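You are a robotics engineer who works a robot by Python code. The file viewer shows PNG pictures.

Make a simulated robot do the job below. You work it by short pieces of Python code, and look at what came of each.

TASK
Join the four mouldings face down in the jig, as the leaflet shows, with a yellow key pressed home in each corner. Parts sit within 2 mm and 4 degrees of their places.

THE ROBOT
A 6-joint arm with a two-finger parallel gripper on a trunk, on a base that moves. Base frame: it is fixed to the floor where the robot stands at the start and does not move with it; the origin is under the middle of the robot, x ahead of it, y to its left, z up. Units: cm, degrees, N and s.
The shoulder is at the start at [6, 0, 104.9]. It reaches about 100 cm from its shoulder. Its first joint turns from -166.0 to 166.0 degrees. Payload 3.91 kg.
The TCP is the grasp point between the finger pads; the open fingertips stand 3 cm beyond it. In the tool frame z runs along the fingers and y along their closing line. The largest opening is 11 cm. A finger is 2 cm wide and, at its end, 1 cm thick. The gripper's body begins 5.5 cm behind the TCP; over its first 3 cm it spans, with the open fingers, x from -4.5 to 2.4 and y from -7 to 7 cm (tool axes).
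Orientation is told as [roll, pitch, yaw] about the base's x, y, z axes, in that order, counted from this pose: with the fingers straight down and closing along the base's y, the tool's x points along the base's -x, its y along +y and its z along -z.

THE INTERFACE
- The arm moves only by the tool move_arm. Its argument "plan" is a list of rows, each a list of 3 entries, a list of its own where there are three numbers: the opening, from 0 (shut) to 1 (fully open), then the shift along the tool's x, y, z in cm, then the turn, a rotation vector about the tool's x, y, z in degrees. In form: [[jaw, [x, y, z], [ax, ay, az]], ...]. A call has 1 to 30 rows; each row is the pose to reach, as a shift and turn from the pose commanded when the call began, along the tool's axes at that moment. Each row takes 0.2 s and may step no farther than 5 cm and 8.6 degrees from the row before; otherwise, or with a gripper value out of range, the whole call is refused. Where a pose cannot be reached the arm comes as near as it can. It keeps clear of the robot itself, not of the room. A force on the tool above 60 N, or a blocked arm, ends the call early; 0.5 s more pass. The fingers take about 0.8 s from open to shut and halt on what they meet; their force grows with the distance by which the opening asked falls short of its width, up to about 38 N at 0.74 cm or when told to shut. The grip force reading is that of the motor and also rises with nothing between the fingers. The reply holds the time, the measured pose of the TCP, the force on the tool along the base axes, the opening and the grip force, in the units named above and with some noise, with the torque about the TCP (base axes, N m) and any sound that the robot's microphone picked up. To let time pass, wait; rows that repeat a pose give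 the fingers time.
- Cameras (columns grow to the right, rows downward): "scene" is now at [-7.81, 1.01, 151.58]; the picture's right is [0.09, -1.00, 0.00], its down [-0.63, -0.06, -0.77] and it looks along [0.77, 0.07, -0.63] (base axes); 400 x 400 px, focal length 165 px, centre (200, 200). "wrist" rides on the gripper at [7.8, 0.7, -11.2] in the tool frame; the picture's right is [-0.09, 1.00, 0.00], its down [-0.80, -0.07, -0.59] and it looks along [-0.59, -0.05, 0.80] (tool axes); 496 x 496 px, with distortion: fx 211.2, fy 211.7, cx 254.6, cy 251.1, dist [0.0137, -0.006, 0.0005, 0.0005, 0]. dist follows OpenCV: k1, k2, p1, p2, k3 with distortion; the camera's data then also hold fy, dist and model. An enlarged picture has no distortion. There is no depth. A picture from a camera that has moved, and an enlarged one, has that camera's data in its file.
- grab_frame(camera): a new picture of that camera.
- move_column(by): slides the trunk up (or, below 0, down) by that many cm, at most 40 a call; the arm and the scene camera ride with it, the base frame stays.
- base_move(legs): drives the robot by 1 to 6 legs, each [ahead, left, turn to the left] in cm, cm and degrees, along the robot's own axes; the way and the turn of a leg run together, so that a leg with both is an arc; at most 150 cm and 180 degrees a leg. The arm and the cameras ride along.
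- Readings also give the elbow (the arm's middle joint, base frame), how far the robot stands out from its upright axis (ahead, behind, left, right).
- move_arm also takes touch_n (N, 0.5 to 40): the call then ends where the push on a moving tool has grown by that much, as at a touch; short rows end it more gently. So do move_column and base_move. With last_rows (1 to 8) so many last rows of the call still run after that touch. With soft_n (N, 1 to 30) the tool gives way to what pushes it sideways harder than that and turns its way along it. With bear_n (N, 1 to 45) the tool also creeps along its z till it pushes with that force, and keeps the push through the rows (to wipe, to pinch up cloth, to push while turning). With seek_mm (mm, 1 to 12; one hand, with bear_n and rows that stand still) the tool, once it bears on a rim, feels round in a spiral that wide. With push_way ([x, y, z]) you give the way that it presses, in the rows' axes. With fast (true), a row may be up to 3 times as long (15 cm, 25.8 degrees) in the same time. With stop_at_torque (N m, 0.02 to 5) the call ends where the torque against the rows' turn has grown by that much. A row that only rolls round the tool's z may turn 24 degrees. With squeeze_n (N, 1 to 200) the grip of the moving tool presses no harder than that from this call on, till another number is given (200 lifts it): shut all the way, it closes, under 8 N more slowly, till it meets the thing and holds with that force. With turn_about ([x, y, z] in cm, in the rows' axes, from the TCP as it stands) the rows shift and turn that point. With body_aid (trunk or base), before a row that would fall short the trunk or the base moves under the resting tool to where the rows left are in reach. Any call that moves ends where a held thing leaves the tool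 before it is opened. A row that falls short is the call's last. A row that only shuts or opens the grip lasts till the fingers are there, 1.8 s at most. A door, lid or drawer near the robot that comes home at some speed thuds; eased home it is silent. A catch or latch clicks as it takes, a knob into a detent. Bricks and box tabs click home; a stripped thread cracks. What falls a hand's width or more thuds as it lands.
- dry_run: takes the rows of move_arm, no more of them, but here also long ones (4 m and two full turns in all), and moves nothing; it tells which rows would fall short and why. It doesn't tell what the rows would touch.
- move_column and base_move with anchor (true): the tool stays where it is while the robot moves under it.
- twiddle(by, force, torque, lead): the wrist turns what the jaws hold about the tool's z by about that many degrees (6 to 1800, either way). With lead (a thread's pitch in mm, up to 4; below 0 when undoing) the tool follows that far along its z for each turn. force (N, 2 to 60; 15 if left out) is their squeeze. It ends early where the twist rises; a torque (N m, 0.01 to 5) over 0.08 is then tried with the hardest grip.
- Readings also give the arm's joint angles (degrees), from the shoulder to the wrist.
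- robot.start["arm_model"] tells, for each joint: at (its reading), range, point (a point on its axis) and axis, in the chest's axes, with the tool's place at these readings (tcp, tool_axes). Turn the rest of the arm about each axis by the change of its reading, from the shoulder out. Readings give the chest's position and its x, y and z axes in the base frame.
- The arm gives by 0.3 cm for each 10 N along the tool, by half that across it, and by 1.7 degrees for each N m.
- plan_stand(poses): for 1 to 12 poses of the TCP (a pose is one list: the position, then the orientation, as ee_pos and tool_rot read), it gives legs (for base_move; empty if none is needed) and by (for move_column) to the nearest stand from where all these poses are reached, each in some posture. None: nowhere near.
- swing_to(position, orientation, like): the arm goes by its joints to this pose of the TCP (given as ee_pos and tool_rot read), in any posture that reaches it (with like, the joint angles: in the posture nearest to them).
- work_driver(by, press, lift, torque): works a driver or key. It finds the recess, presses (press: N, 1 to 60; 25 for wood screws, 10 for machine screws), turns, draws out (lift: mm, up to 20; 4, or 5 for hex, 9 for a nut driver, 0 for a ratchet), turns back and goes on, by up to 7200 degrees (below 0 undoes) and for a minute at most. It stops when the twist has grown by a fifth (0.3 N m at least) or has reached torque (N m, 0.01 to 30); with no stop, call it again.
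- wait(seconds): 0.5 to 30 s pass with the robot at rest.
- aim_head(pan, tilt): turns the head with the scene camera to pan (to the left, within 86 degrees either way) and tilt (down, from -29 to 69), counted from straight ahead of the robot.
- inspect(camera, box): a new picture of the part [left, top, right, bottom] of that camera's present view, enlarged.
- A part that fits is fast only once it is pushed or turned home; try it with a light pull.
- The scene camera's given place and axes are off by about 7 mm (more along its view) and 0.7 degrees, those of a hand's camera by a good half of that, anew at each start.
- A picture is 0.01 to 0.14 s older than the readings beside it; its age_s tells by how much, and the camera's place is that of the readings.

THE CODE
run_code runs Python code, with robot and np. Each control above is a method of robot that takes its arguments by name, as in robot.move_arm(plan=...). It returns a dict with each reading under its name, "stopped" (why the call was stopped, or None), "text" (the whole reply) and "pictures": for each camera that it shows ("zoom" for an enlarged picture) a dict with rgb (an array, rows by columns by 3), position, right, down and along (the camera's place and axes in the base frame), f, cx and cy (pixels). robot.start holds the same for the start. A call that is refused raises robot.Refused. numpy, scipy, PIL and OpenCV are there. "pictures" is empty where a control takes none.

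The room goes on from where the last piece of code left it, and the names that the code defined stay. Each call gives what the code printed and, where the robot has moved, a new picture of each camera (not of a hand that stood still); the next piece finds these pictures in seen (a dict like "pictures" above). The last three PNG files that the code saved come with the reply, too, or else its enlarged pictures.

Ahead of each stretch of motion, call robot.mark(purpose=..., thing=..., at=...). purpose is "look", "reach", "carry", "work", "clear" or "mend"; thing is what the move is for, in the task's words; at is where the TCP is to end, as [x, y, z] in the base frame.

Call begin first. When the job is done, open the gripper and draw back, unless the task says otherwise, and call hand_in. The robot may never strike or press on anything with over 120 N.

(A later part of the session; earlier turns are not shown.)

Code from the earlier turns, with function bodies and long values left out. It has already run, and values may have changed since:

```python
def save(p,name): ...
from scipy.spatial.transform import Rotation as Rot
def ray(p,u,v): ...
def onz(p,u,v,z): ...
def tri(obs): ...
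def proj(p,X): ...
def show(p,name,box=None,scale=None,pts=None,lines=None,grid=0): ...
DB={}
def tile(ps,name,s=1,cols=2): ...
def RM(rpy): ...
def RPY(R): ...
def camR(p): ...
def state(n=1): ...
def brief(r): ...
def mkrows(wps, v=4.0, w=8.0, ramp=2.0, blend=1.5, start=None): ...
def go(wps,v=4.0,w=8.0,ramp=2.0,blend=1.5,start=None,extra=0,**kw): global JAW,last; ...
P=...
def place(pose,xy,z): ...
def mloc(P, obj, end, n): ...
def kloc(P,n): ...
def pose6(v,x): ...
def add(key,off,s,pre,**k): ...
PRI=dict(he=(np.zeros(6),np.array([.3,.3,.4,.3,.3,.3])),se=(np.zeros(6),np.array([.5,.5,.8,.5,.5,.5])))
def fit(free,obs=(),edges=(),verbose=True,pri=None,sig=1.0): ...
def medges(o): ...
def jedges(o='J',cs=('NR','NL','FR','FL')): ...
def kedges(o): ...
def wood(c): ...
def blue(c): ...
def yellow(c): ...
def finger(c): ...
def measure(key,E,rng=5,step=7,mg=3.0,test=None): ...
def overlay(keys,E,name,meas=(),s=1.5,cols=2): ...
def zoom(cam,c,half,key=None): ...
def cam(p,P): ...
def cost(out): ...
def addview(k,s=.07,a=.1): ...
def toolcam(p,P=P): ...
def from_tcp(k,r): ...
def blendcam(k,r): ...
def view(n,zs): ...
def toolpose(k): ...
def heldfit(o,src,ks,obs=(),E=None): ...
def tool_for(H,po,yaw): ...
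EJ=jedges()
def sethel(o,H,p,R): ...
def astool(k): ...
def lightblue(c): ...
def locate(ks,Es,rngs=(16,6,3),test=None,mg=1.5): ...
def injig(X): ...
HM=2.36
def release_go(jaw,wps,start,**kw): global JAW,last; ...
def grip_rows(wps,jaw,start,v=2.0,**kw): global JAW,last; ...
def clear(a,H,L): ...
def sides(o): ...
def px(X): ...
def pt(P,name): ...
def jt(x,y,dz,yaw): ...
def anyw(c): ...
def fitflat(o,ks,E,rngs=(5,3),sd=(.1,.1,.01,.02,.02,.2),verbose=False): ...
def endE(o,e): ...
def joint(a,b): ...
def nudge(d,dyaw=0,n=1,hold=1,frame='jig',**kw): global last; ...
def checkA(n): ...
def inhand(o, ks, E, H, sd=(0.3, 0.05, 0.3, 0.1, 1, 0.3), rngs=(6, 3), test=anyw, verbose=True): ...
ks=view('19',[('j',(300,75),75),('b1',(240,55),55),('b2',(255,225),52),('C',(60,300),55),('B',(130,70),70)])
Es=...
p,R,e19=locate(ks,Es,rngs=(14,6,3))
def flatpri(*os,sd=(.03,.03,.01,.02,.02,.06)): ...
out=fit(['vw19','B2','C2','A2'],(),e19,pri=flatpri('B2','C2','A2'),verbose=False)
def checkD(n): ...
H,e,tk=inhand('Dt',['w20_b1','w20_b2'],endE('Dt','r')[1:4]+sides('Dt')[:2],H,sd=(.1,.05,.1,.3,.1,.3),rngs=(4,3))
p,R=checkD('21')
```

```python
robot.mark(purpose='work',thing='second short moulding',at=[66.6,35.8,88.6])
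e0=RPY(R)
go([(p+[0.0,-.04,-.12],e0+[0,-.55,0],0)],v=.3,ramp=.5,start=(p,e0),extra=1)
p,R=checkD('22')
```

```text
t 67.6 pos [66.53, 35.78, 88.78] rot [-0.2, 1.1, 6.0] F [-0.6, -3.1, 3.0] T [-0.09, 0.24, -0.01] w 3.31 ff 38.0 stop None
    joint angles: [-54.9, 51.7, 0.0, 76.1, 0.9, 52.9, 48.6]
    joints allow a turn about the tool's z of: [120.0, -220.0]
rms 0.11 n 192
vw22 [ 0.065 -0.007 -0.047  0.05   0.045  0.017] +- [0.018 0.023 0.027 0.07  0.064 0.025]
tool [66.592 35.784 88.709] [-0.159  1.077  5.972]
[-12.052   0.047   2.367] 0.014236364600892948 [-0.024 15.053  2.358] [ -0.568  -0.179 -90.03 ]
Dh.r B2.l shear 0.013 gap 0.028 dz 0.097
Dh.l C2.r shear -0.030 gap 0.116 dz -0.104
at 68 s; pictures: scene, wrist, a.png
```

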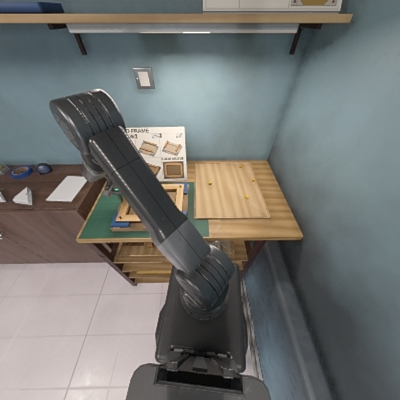

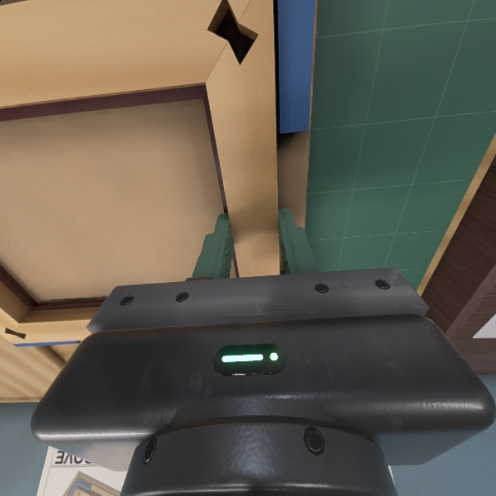

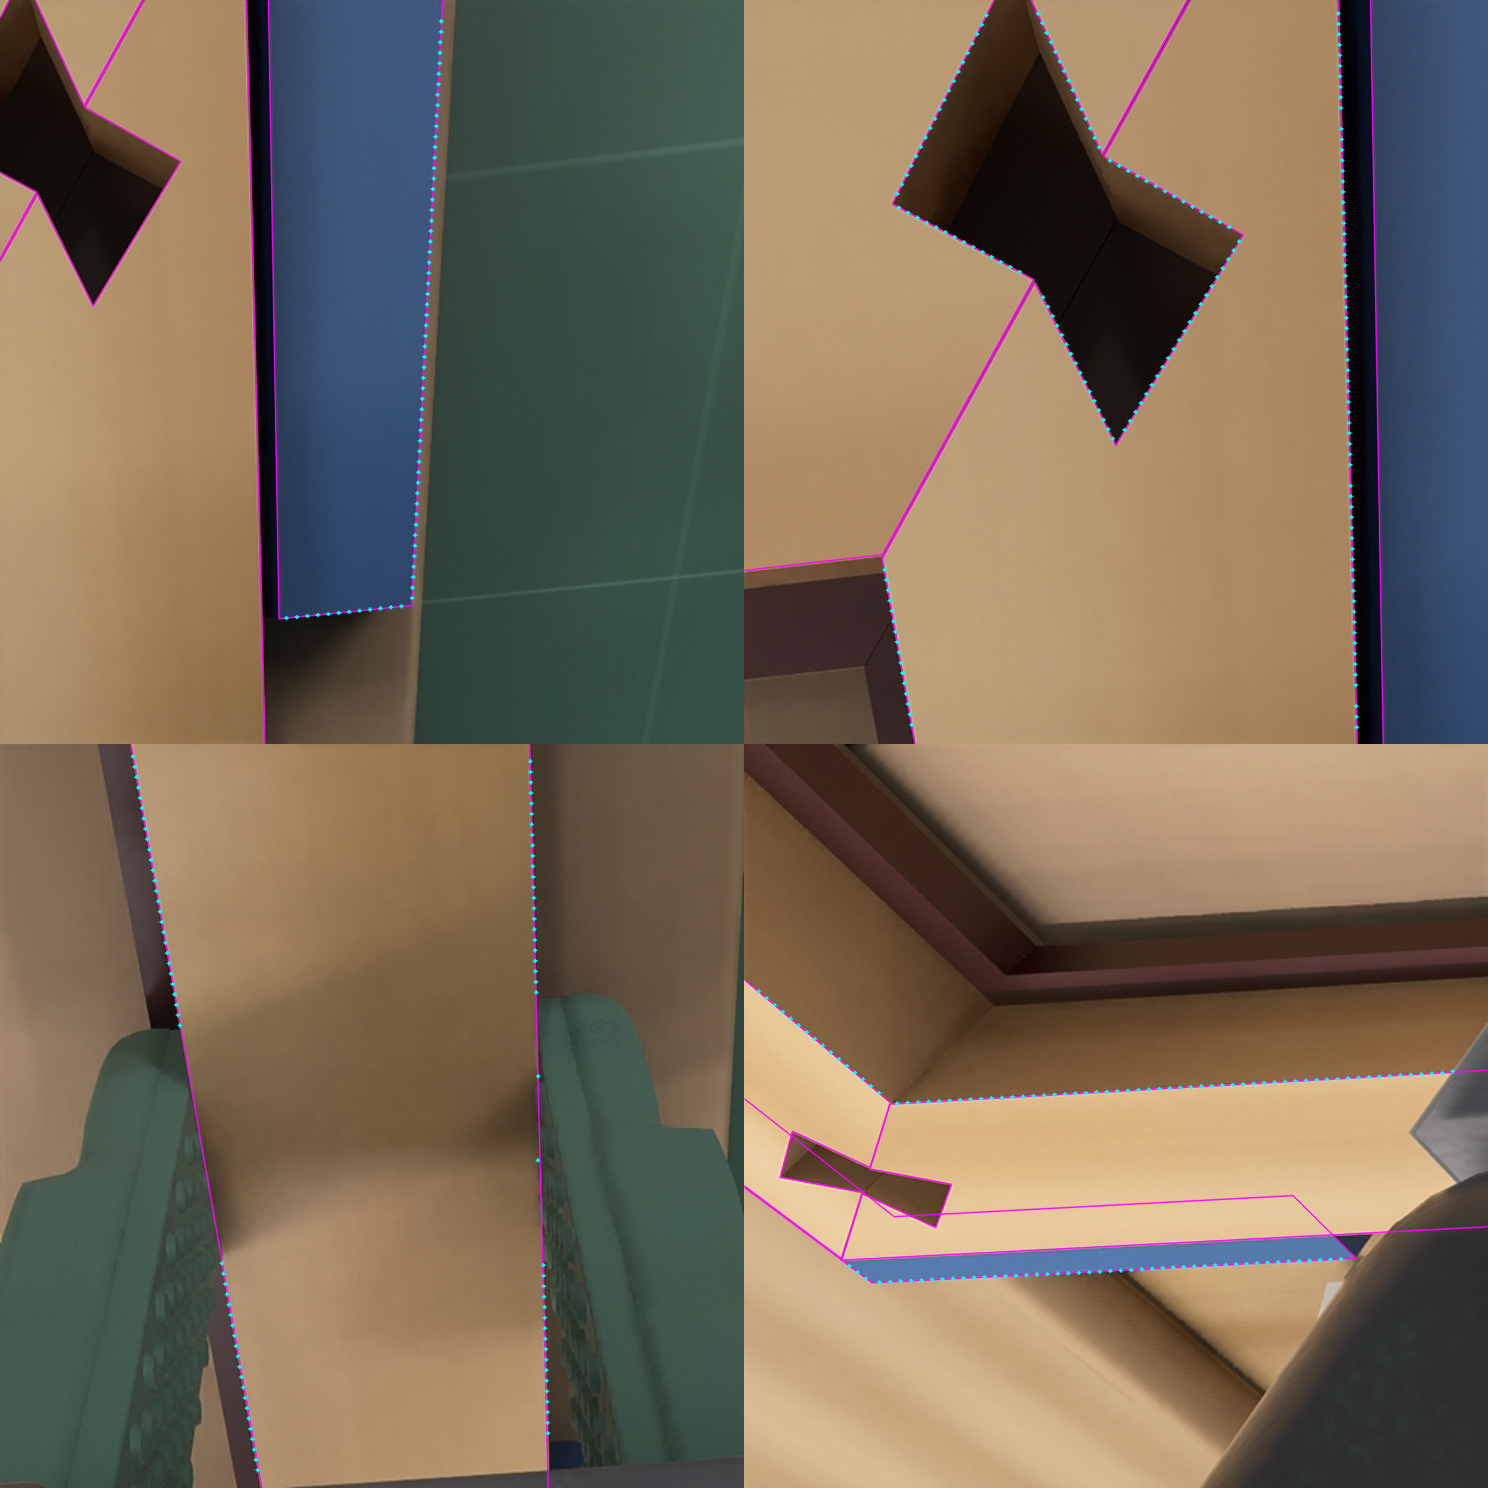

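```python
P['D2']=np.array([*place(P['J'],(-.045,15.05),P['Jz'][0]+HM),0,0,P['J'][2]-90.03])
zk=P['zt'][0]+P['kz'][0]
def keyfrom(o,key,off,s,end1,end2):
    c=cam(DB[key],P);f=lambda q:onz(c,(q[0]-off[0])/s,(q[1]-off[1])/s,zk)
    a=(f(end1[0])+f(end1[1]))/2;b=(f(end2[0])+f(end2[1]))/2
    P[o]=np.array([*((a+b)/2)[:2],np.degrees(np.arctan2(*(a-b)[1::-1]))%180]);print(o,P[o],np.linalg.norm(a-b))
keyfrom('K1','w2_Ar',(0,744),1.5,[(167,823),(236,912)],[(337,780),(275,690)])
keyfrom('K3','w12_D',(744,744),1.5,[(1343,1277),(1367,1321)],[(1429,1245),(1449,1291)])
keyfrom('K3','w12_D',(744,744),1.5,[(1343,1277),(1429,1245)],[(1367,1321),(1449,1291)])
keyfrom('K3','w2',(0,0),1,[(35,48),(30,58)],[(52,62),(48,73)])
for rg in (10,4):
    ek=sum([measure(k,kedges('K1')+kedges('K3'),rng=rg) for k in ('w1_tray','w2_Ar','w3_K1')],[]);fit(['K1','K3'],(),ek,verbose=rg==4)
overlay(['w1_tray','w2_Ar','w12_D','s1_tray'],sum([kedges(k) for k in ('K1','K2','K3','K4')],[]),'a.png',ek)
c=cam(dict(seen['wrist'],**{k:DB['w17_F'][k] for k in ('position','right','down','along','key')}),P)
print([injig(onz(c,u,v,82.0)) for u,v in [(77,0),(178,255)]],injig(place(P['K4'],(0,0),zk)))
```

```text
K1 [ 77.906 -26.114  44.981] 1.8124868479082026
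K3 [105.128 -24.745  46.174] 1.30996233745464
K3 [105.128 -24.745 137.439] 1.7866261834235044
K3 [104.922 -24.828 136.019] 1.866484025925647
rms 0.09 n 107
K1 [ 77.917 -26.135  46.914] +- [0.003 0.002 0.196]
K3 [104.922 -24.828 136.019] +- [0. 0. 0.]
[array([ 41.47 , -49.097,  -2.513]), array([ 41.248, -28.667,  -2.513])] [ 32.161 -50.808  -0.522]
at 68 s; pictures: a.png
```

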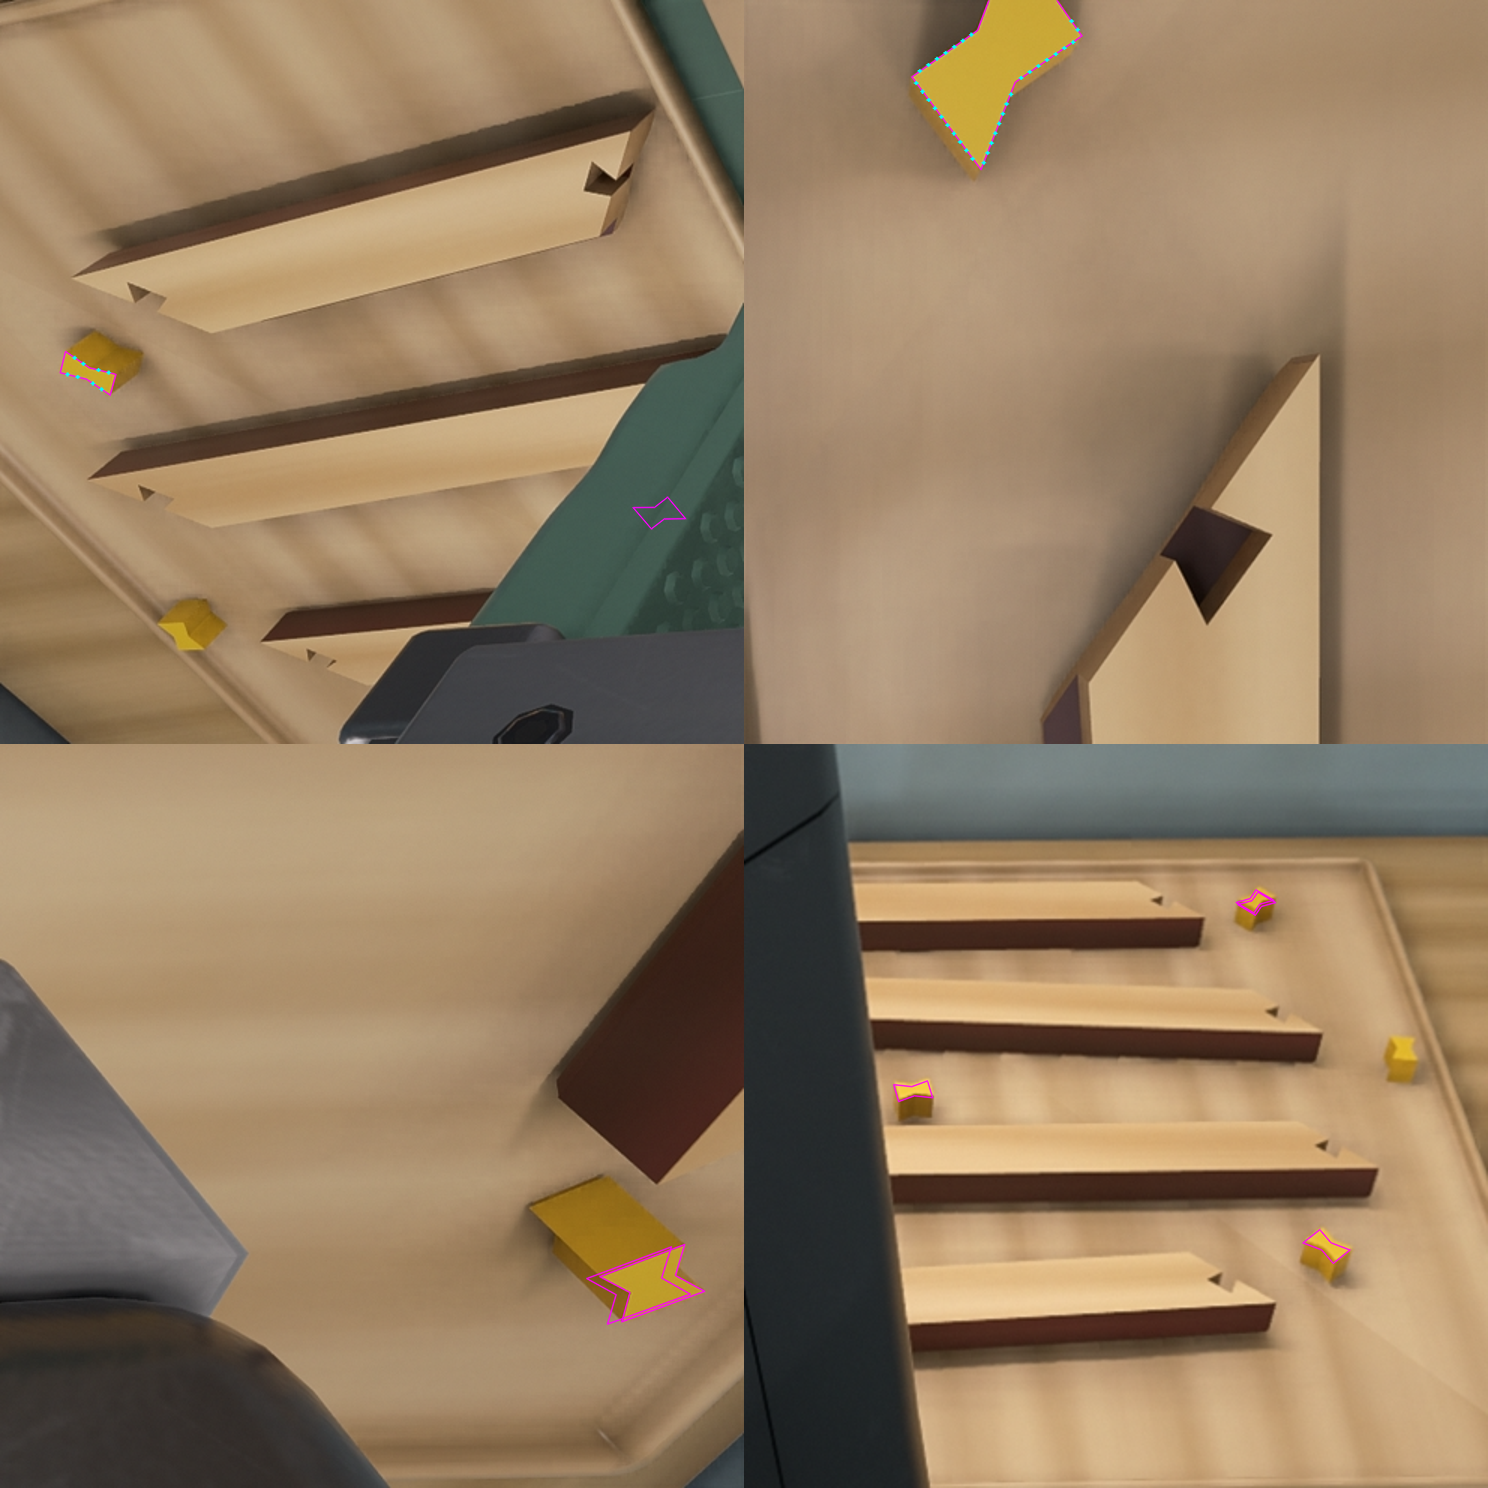

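```python
keyfrom('K3','w1_tray',(0,0),1.5,[(158,625),(182,622)],[(206,648),(180,650)])
for rg in (6,3):
    ek=measure('w1_tray',kedges('K3'),rng=rg,step=3);fit(['K3'],(),ek,verbose=rg==3,pri={'K3':(P['K3'].copy(),np.array([.2,.2,5]))})
def keygrasp(o,ref):
    y=P[o][2]-90;y+=180*np.round((ref-y)/180)
    return np.array([*P[o][:2],P['zt'][0]+P['kz'][0]+2.25]),np.array([0,0,y])
g,ye=keygrasp('K1',-39);print(g,ye)
robot.mark(purpose='reach',thing='yellow key',at=g.round(1).tolist())
e0=RPY(R)+[0,-.5,0];p0=p-[0,0,.12]
release_go(0.48,[(p+[0,0,6],[0,0,e0[2]],.48),(g+[0,0,7],ye,.34),(g+[0,0,2.5],ye,.34)],(p0,e0),v=4.0)
def keyview(n,o):
    W=dict(robot.grab_frame(camera='wrist')['pictures']['wrist'])
    c=proj(cam(W,P),place(P[o],(0,0),zk-.5))[0]
    return view(n,[('K',c,42),('F',(254,225),42)])
ks=keyview('23','K1')
overlay(ks,kedges('K1'),'a.png')
ps=[zoom('scene',c,16,'s23_'+k) for k,c in dict(FL=(135,193),FR=(178,192),NL=(125,218),NR=(175,217)).items()];tile(ps,'b.png',1.6,2)
```

```text
K3 [ 92.631 -31.514   1.75 ] 1.7341007092022873
rms 0.09 n 13
K3 [ 92.642 -31.537  -1.751] +- [0.034 0.041 2.74 ]
[ 77.917 -26.135  86.242] [  0.      0.    -43.086]
t 73.9 pos [77.74, -26.31, 88.39] rot [0.3, 0.0, -43.4] F [0.1, -0.1, 0.4] T [0.03, 0.01, 0.01] w 3.74 ff 0.0 stop None
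    joint angles: [15.4, 48.4, 0.0, 84.7, 0.6, 46.7, 27.7]
    joints allow a turn about the tool's z of: [140.0, -200.0]
at 74 s; pictures: scene, wrist, a.png, b.png
```

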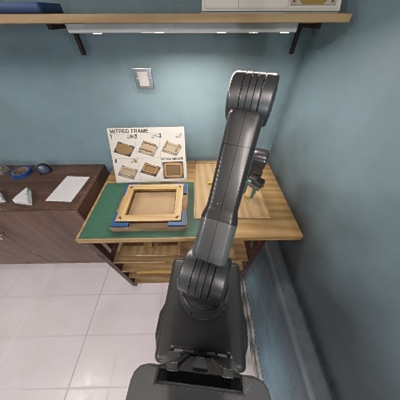

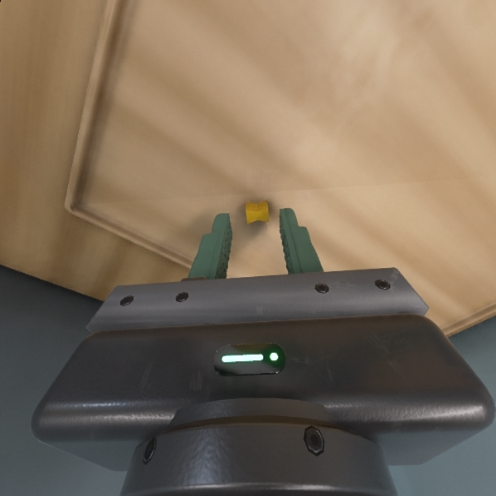

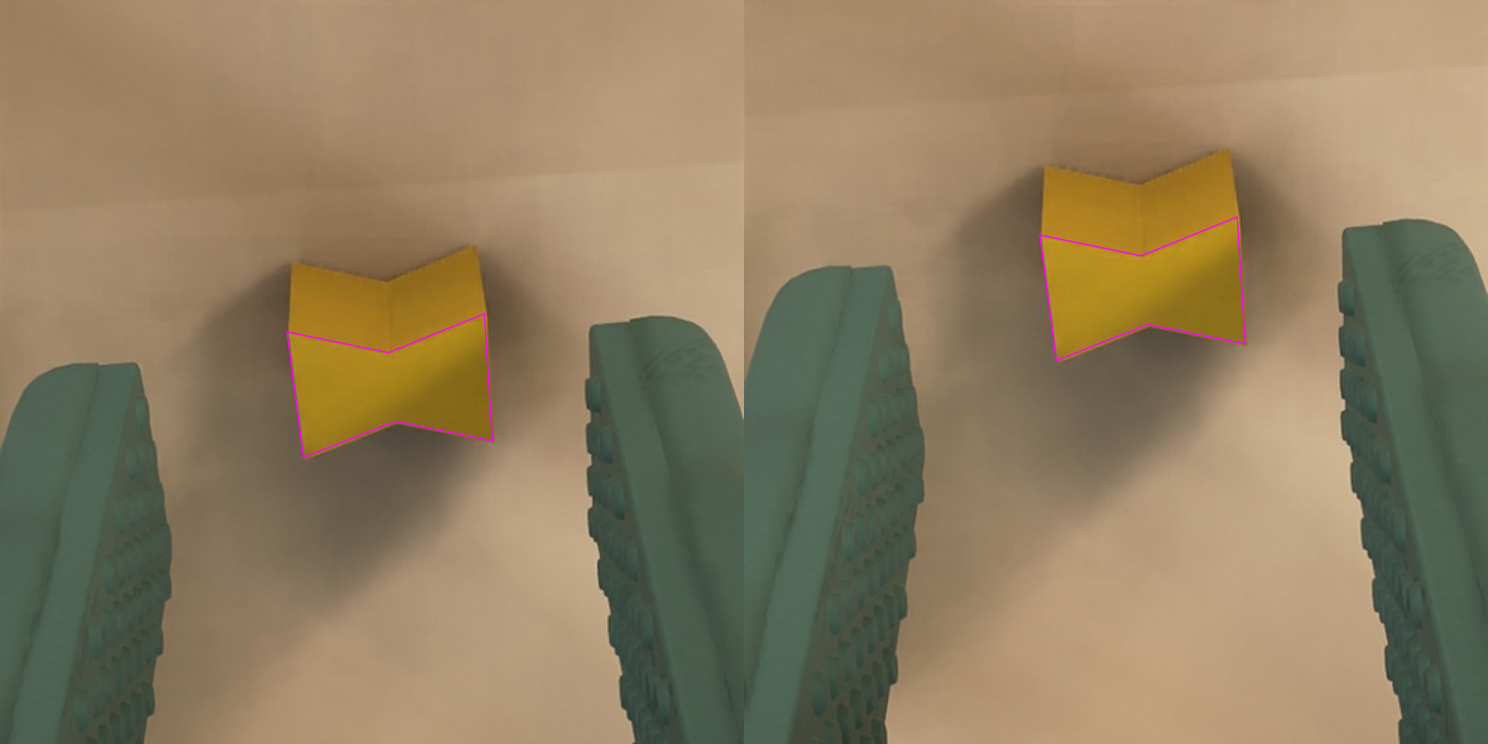

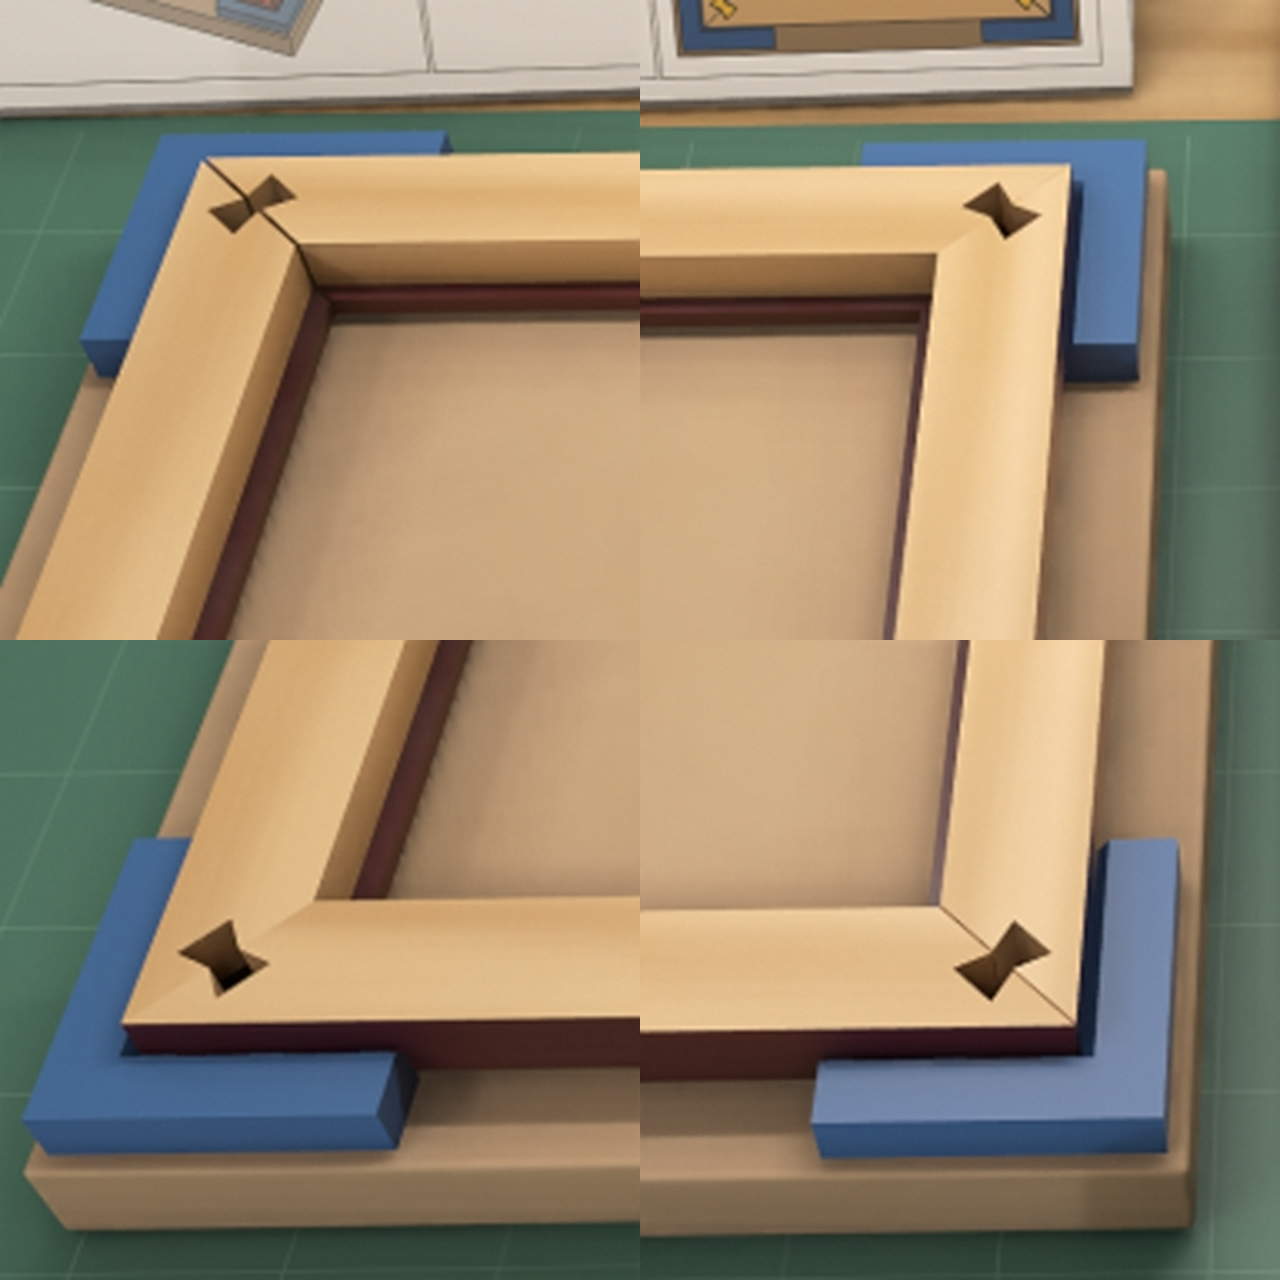

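```python
def kvis(o,key):
    # top outline plus the side and bottom edges that face the camera
    c=cam(DB[key],P)['position'];E=kedges(o);vis=[]
    up=pt(P,o+'.t0')-pt(P,o+'.b0')
    for i in range(6):
        a,b=pt(P,f'{o}.t{i}'),pt(P,f'{o}.t{(i+1)%6}');n=np.cross(b-a,up);n/=np.linalg.norm(n)
        vis.append((c-a)@n/np.linalg.norm(c-a)>.06)
    for i in range(6):
        if vis[i]:E.append((f'{o}.b{i}',f'{o}.b{(i+1)%6}'))
        if vis[i]!=vis[i-1]:E.append((f'{o}.b{i}',f'{o}.t{i}'))
    return E
def keyfit(o,ks):
    for rg in (10,4,3):
        e=measure(ks[0],kvis(o,ks[0]),rng=rg,step=5,mg=2);fit([o],(),e,verbose=rg==3)
    return e
e=keyfit('K1',ks)
g,ye=keygrasp('K1',-39);p,R=toolpose(ks[0]);print(g,ye,p,RPY(R))
grip_rows([(g,ye,0.34)],0.0,(p,RPY(R)),v=1.5)
ks=view('24',[('K',(254,225),42)])
overlay(ks,kvis('K1',ks[0]),'a.png',s=2.4,cols=1)
```

```text
rms 0.16 n 116
K1 [ 77.944 -26.14   47.057] +- [0.003 0.004 0.261]
[ 77.944 -26.14   86.242] [  0.      0.    -42.943] [ 77.759 -26.264  88.358] [  0.371   0.002 -43.389]
t 75.6 pos [78.0, -26.02, 86.3] rot [-0.1, 0.2, -42.9] F [0.3, 0.9, 0.4] T [-0.01, 0.02, -0.01] w 1.67 ff 37.5 stop None
    joint angles: [15.0, 50.7, 0.0, 84.7, 0.1, 44.8, 27.9]
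    joints allow a turn about the tool's z of: [140.0, -200.0]
at 76 s; pictures: scene, wrist, a.png
```

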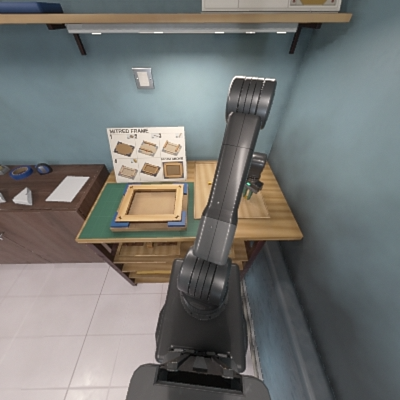

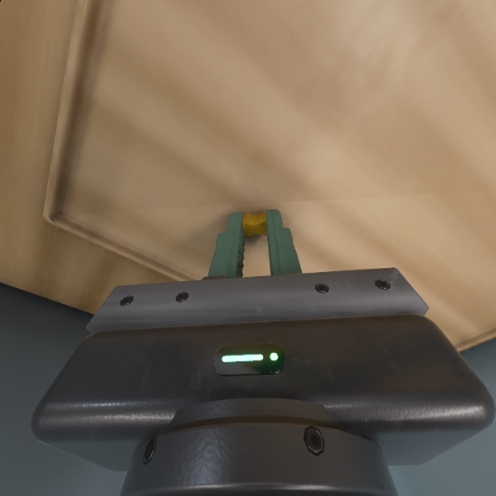

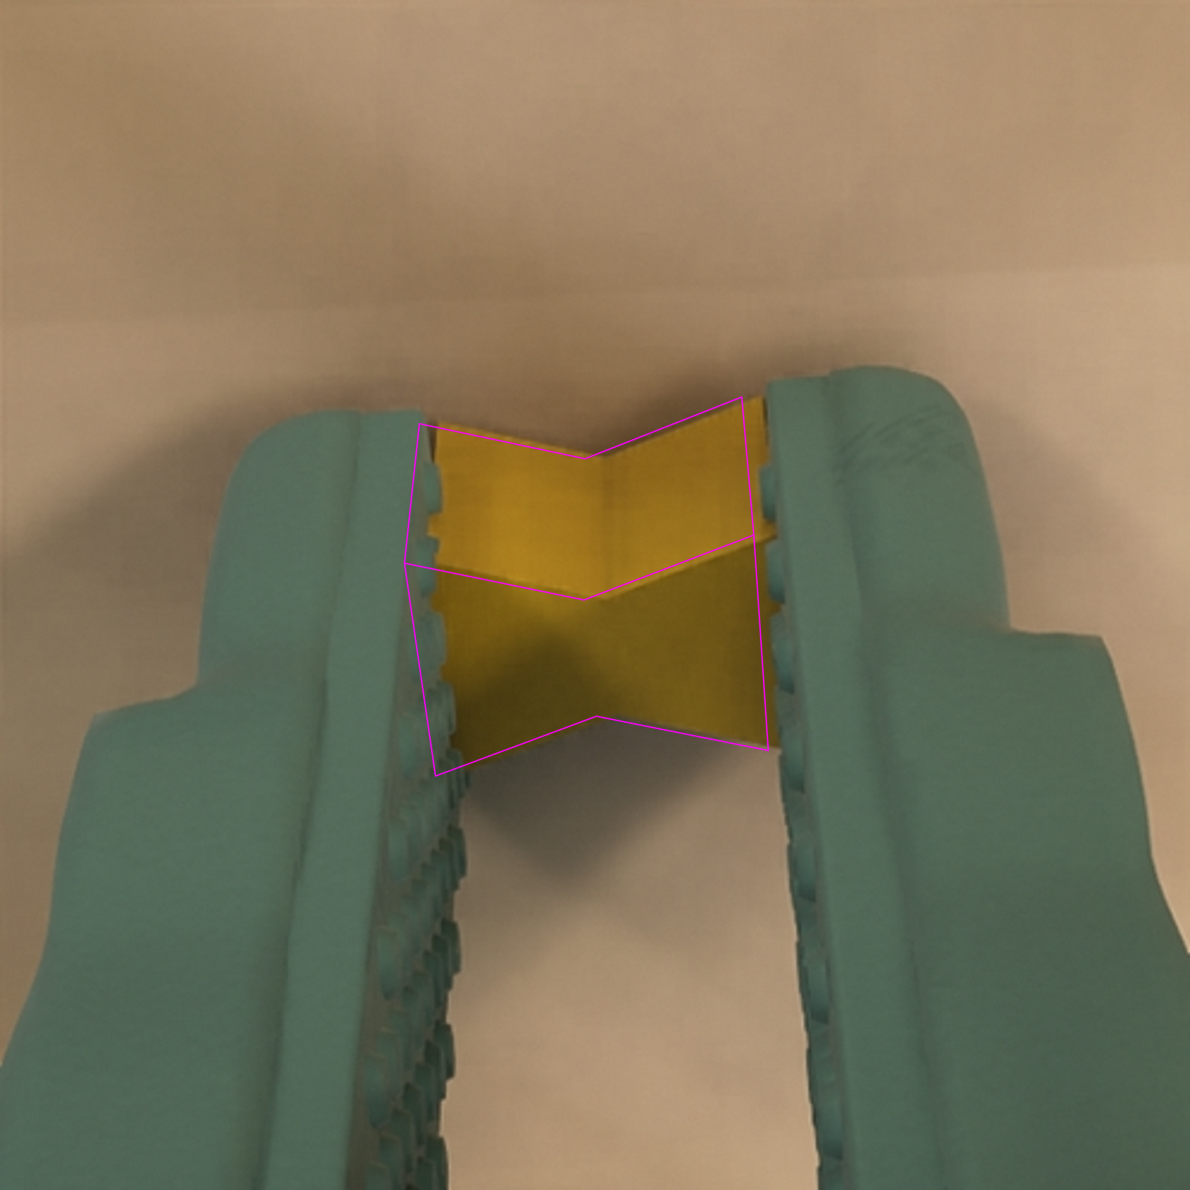

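```python
P['kd']=np.array([0.9,0.352,0.652,1.6])
RK=Rot.from_euler('xyz',[180,0,90],degrees=True).as_matrix()   # key x along tool y, key y along tool x
KE=[('Kt.t0','Kt.t1'),('Kt.t1','Kt.t2'),('Kt.t3','Kt.t4'),('Kt.t4','Kt.t5'),('Kt.b0','Kt.b1'),('Kt.b1','Kt.b2')]
def yel(c): return c[0]>45 and c[2]<.5*c[0] and c[0]>c[1]
def keyheld(ks,z=None,H0=None,sd=(.3,.1,.02,1,.3,1.)):
    H0=H0 or (np.array([0,0,z]),RK)
    return inhand('Kt',ks[:1],KE,H0,sd=sd,rngs=(10,4,3),test=yel)
p,R=toolpose(ks[0]);print(p[2]-zk)
H,e,tk=keyheld(ks,(p[2]-zk+2.25)/2)
overlay(tk,KE,'b.png',e,s=2,cols=1)
CORN=dict(FR=('A2.r','C2.l'),NR=('A2.l','B2.r'),NL=('D2.r','B2.l'),FL=('D2.l','C2.r'))
def slotpose(cn,ref):
    a,b=CORN[cn];c,u,n=joint(a,b);u2=pt(P,b+'.inn')-pt(P,b+'.tip');u=u+u2/np.linalg.norm(u2)
    y=np.degrees(np.arctan2(u[1],u[0]));y+=180*np.round((ref-y)/180);return c,y
def keytool(c,y,h):
    # tool pose with the key upright and its bottom h above the frame's back
    return tool_for(H,c+[0,0,h+1.6],y+90)
c,y=slotpose('FR',-39);tp,te=keytool(c,y,0.6);print(c,y,tp,te)
```

```text
2.2732006473618895
rms 0.16 n 61
Kt [ -0.056  -0.012   2.257 180.048   0.007  90.183] +- [0.012 0.01  0.02  0.258 0.279 0.321]
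A2.r C2.l shear 0.020 gap 0.005 dz -0.008
[79.452 10.352 86.876] -39.13270989535803 [79.415 10.398 91.333] [ -0.008  -0.048 -38.95 ]
at 76 s; pictures: b.png
```

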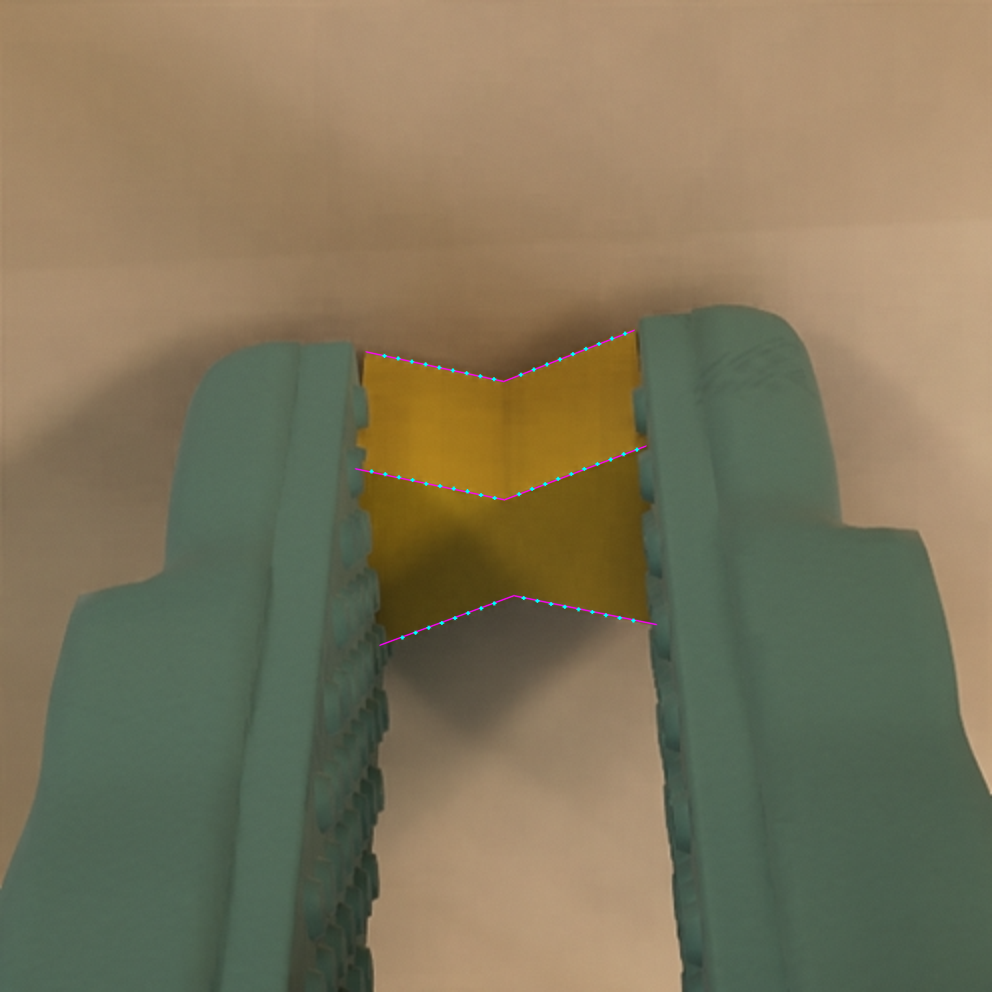

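```python
te=np.array([0,0,y+.05])
robot.mark(purpose='carry',thing='yellow key',at=tp.round(1).tolist())
go([(g+[0,0,7.5],ye,0),(tp+[0,0,4.5],te,0),(tp,te,0)],v=3.3,blend=1.2,start=(g,ye))
ks=view('25',[('K',(254,215),42),('L',(150,140),70),('R',(350,125),70),('M',(248,160),50)])
FRAME=sum([medges(o) for o in ('A2','B2','C2','D2')],[])
p,R=toolpose(ks[0]);sethel('Kh',H,p,R);KH=[(a.replace('Kt','Kh'),b.replace('Kt','Kh')) for a,b in KE]
overlay(ks,FRAME+EJ+KH,'a.png')
```

```text
t 80.0 pos [79.34, 10.38, 91.26] rot [0.1, 0.1, -39.2] F [0.4, 0.3, -0.6] T [0.02, 0.0, -0.01] w 1.67 ff 38.1 stop None
    joint angles: [-25.6, 45.7, 0.0, 83.5, 0.0, 50.8, 64.9]
    joints allow a turn about the tool's z of: [100.0, -230.0]
at 80 s; pictures: scene, wrist, a.png
```

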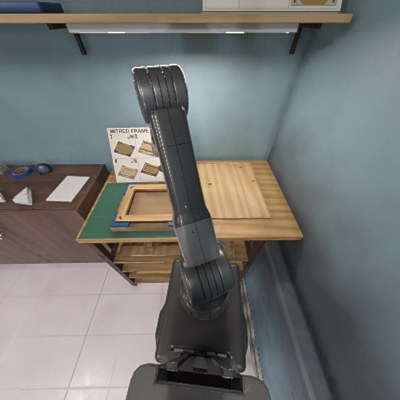

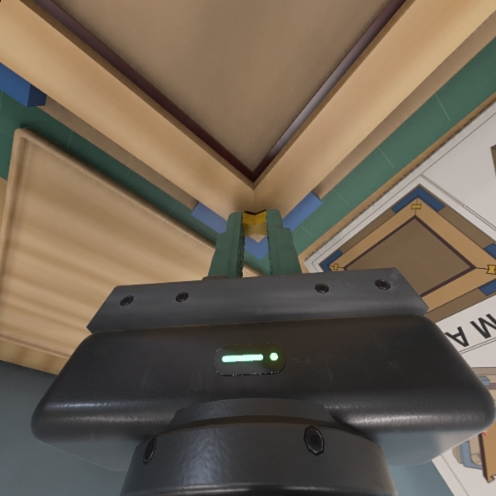

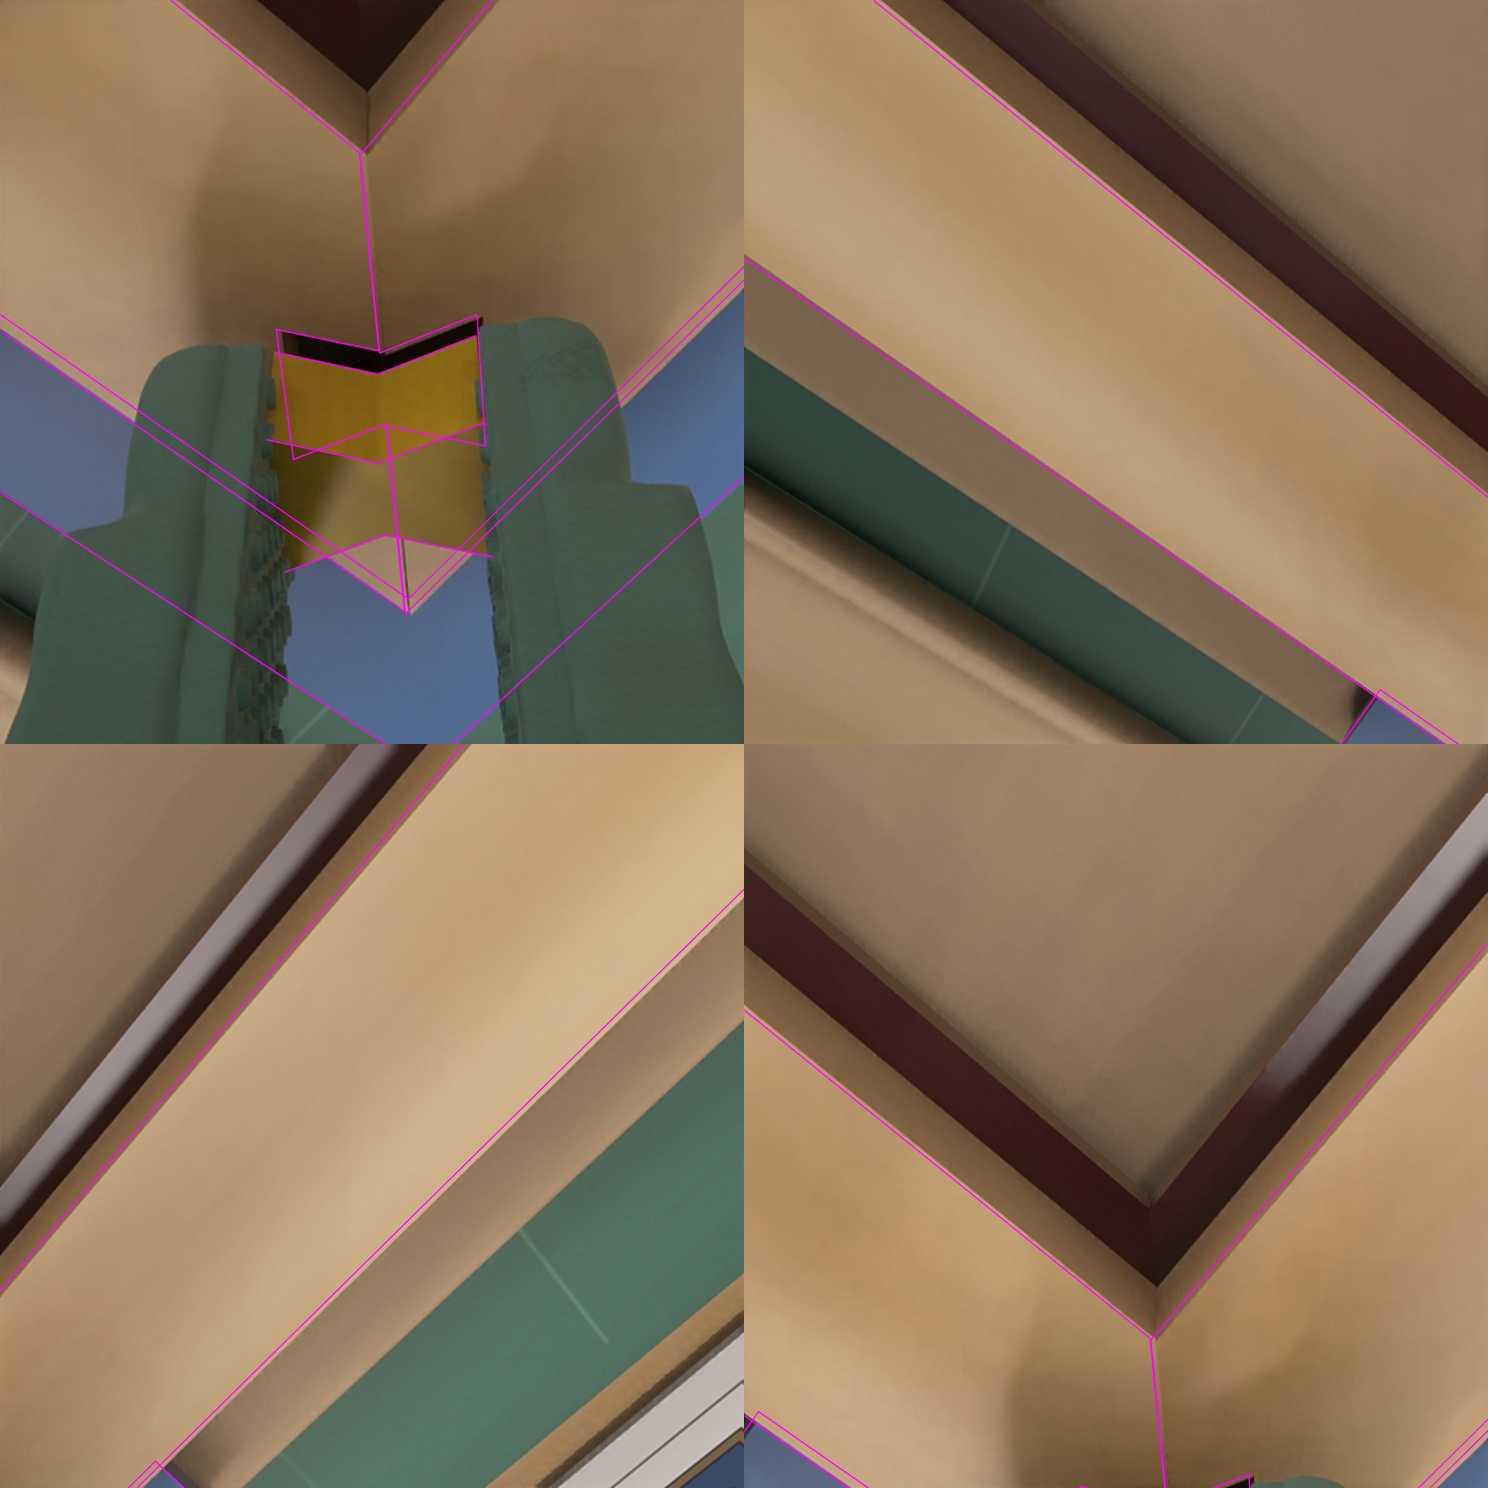

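```python
def unmasked(es):
    out=[]
    for k,a,b,uv,w in es:
        p=DB[k];u=254.6+211.2*(uv[:,0]-p['cx'])/p['f'];v=251.1+211.7*(uv[:,1]-p['cy'])/p['f']
        ok=~((u>205)&(u<303)&(v>205))
        if ok.sum()>=3: out.append((k,a,b,uv[ok],1/0.7/np.sqrt(max(ok.sum()/2,1))))
    return out
JOUT=[(f'J.{c}.{a}',f'J.{c}.{b}') for c in ('NR','NL','FR','FL') for a,b in [('cot','xot'),('cot','yot'),('xot','xit'),('yot','yit')]]
def notkey(c): return c[0]>50 and c[0]>c[1]>c[2] and c[2]>.3*c[0]
def slotfit(ks,cn,inside,rngs=(10,5,3),show_=True,sd=(.03,.03,.005,.01,.01,.05),slot=True):
    vk='v'+ks[0].split('_')[0];PRI[vk]=(np.zeros(6),np.array([.08]*3+[.08]*3))
    a,b=CORN[cn];objs=[a[:2],b[:2]];i='2' if inside else '1'
    pr=flatpri(*objs,sd=sd)
    for o in objs: pr[o][0][2:5]=[P['Jz'][0]+HM,0,0]
    for j,rg in enumerate(rngs):
        e=[]
        for k in ks:
            e+=unmasked(measure(k,sum([sides(o)[:2] for o in objs],[]),rng=rg,mg=1.5,test=anyw)+measure(k,JOUT,rng=rg,mg=1.5,test=lightblue))
        if j>0 and slot: e+=measure(ks[0],[(x+'.w'+i,x+'.n'+i) for x in (a,b)],rng=3,step=4,test=notkey)
        out=fit([vk]+(objs if j>0 else []),(),e,verbose=False,pri=pr)
    bad=[(x[:3],round(np.mean(o)/x[4],2)) for x,o in zip(e,out) if abs(np.mean(o)/x[4])>.6]
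    p,R=toolpose(ks[0]);print('tool',p,RPY(R),'view',P[vk],'n',len(e),'bad',bad)
    sethel('Kh',H,p,R);c,y=slotpose(cn,RPY(R)[2])
    kb=pose6(P['Kh'],[0,0,-1.6]);Rt=RM([0,0,y]);d=Rt.T@(kb-c)
    print('key bottom - slot: tool x %.3f y %.3f height %.3f yaw %.2f'%(d[0],d[1],-d[2],(P['Kh'][5]-90-y+90)%180-90),'tilt',P['Kh'][3:5])
    if show_: overlay(ks[:4],FRAME+JOUT+KH,'a.png',e)
    return p,R,c,y
ks=ks[:3]+view('25',[('J',(42,70),42),('W',(254,215),80),('R2',(430,50),50)])+ks[3:]
H,e,tk=keyheld(ks,H0=H,sd=(.1,.1,.02,.5,.3,.3))
p,R,c,y=slotfit(ks,'FR',True)
```

```text
rms 0.19 n 57
Kt [  -0.052   -0.011    2.251 -179.868    0.015   90.2  ] +- [0.012 0.01  0.02  0.236 0.263 0.231]
tool [79.304 10.415 91.253] [  0.002   0.079 -39.137] view [-0.033 -0.009 -0.006 -0.028  0.081  0.035] n 25 bad []
A2.r C2.l shear 0.029 gap -0.021 dz 0.000
key bottom - slot: tool x 0.103 y -0.063 height 0.527 yaw -0.18 tilt [ 0.21  -0.017]
at 80 s; pictures: a.png
```

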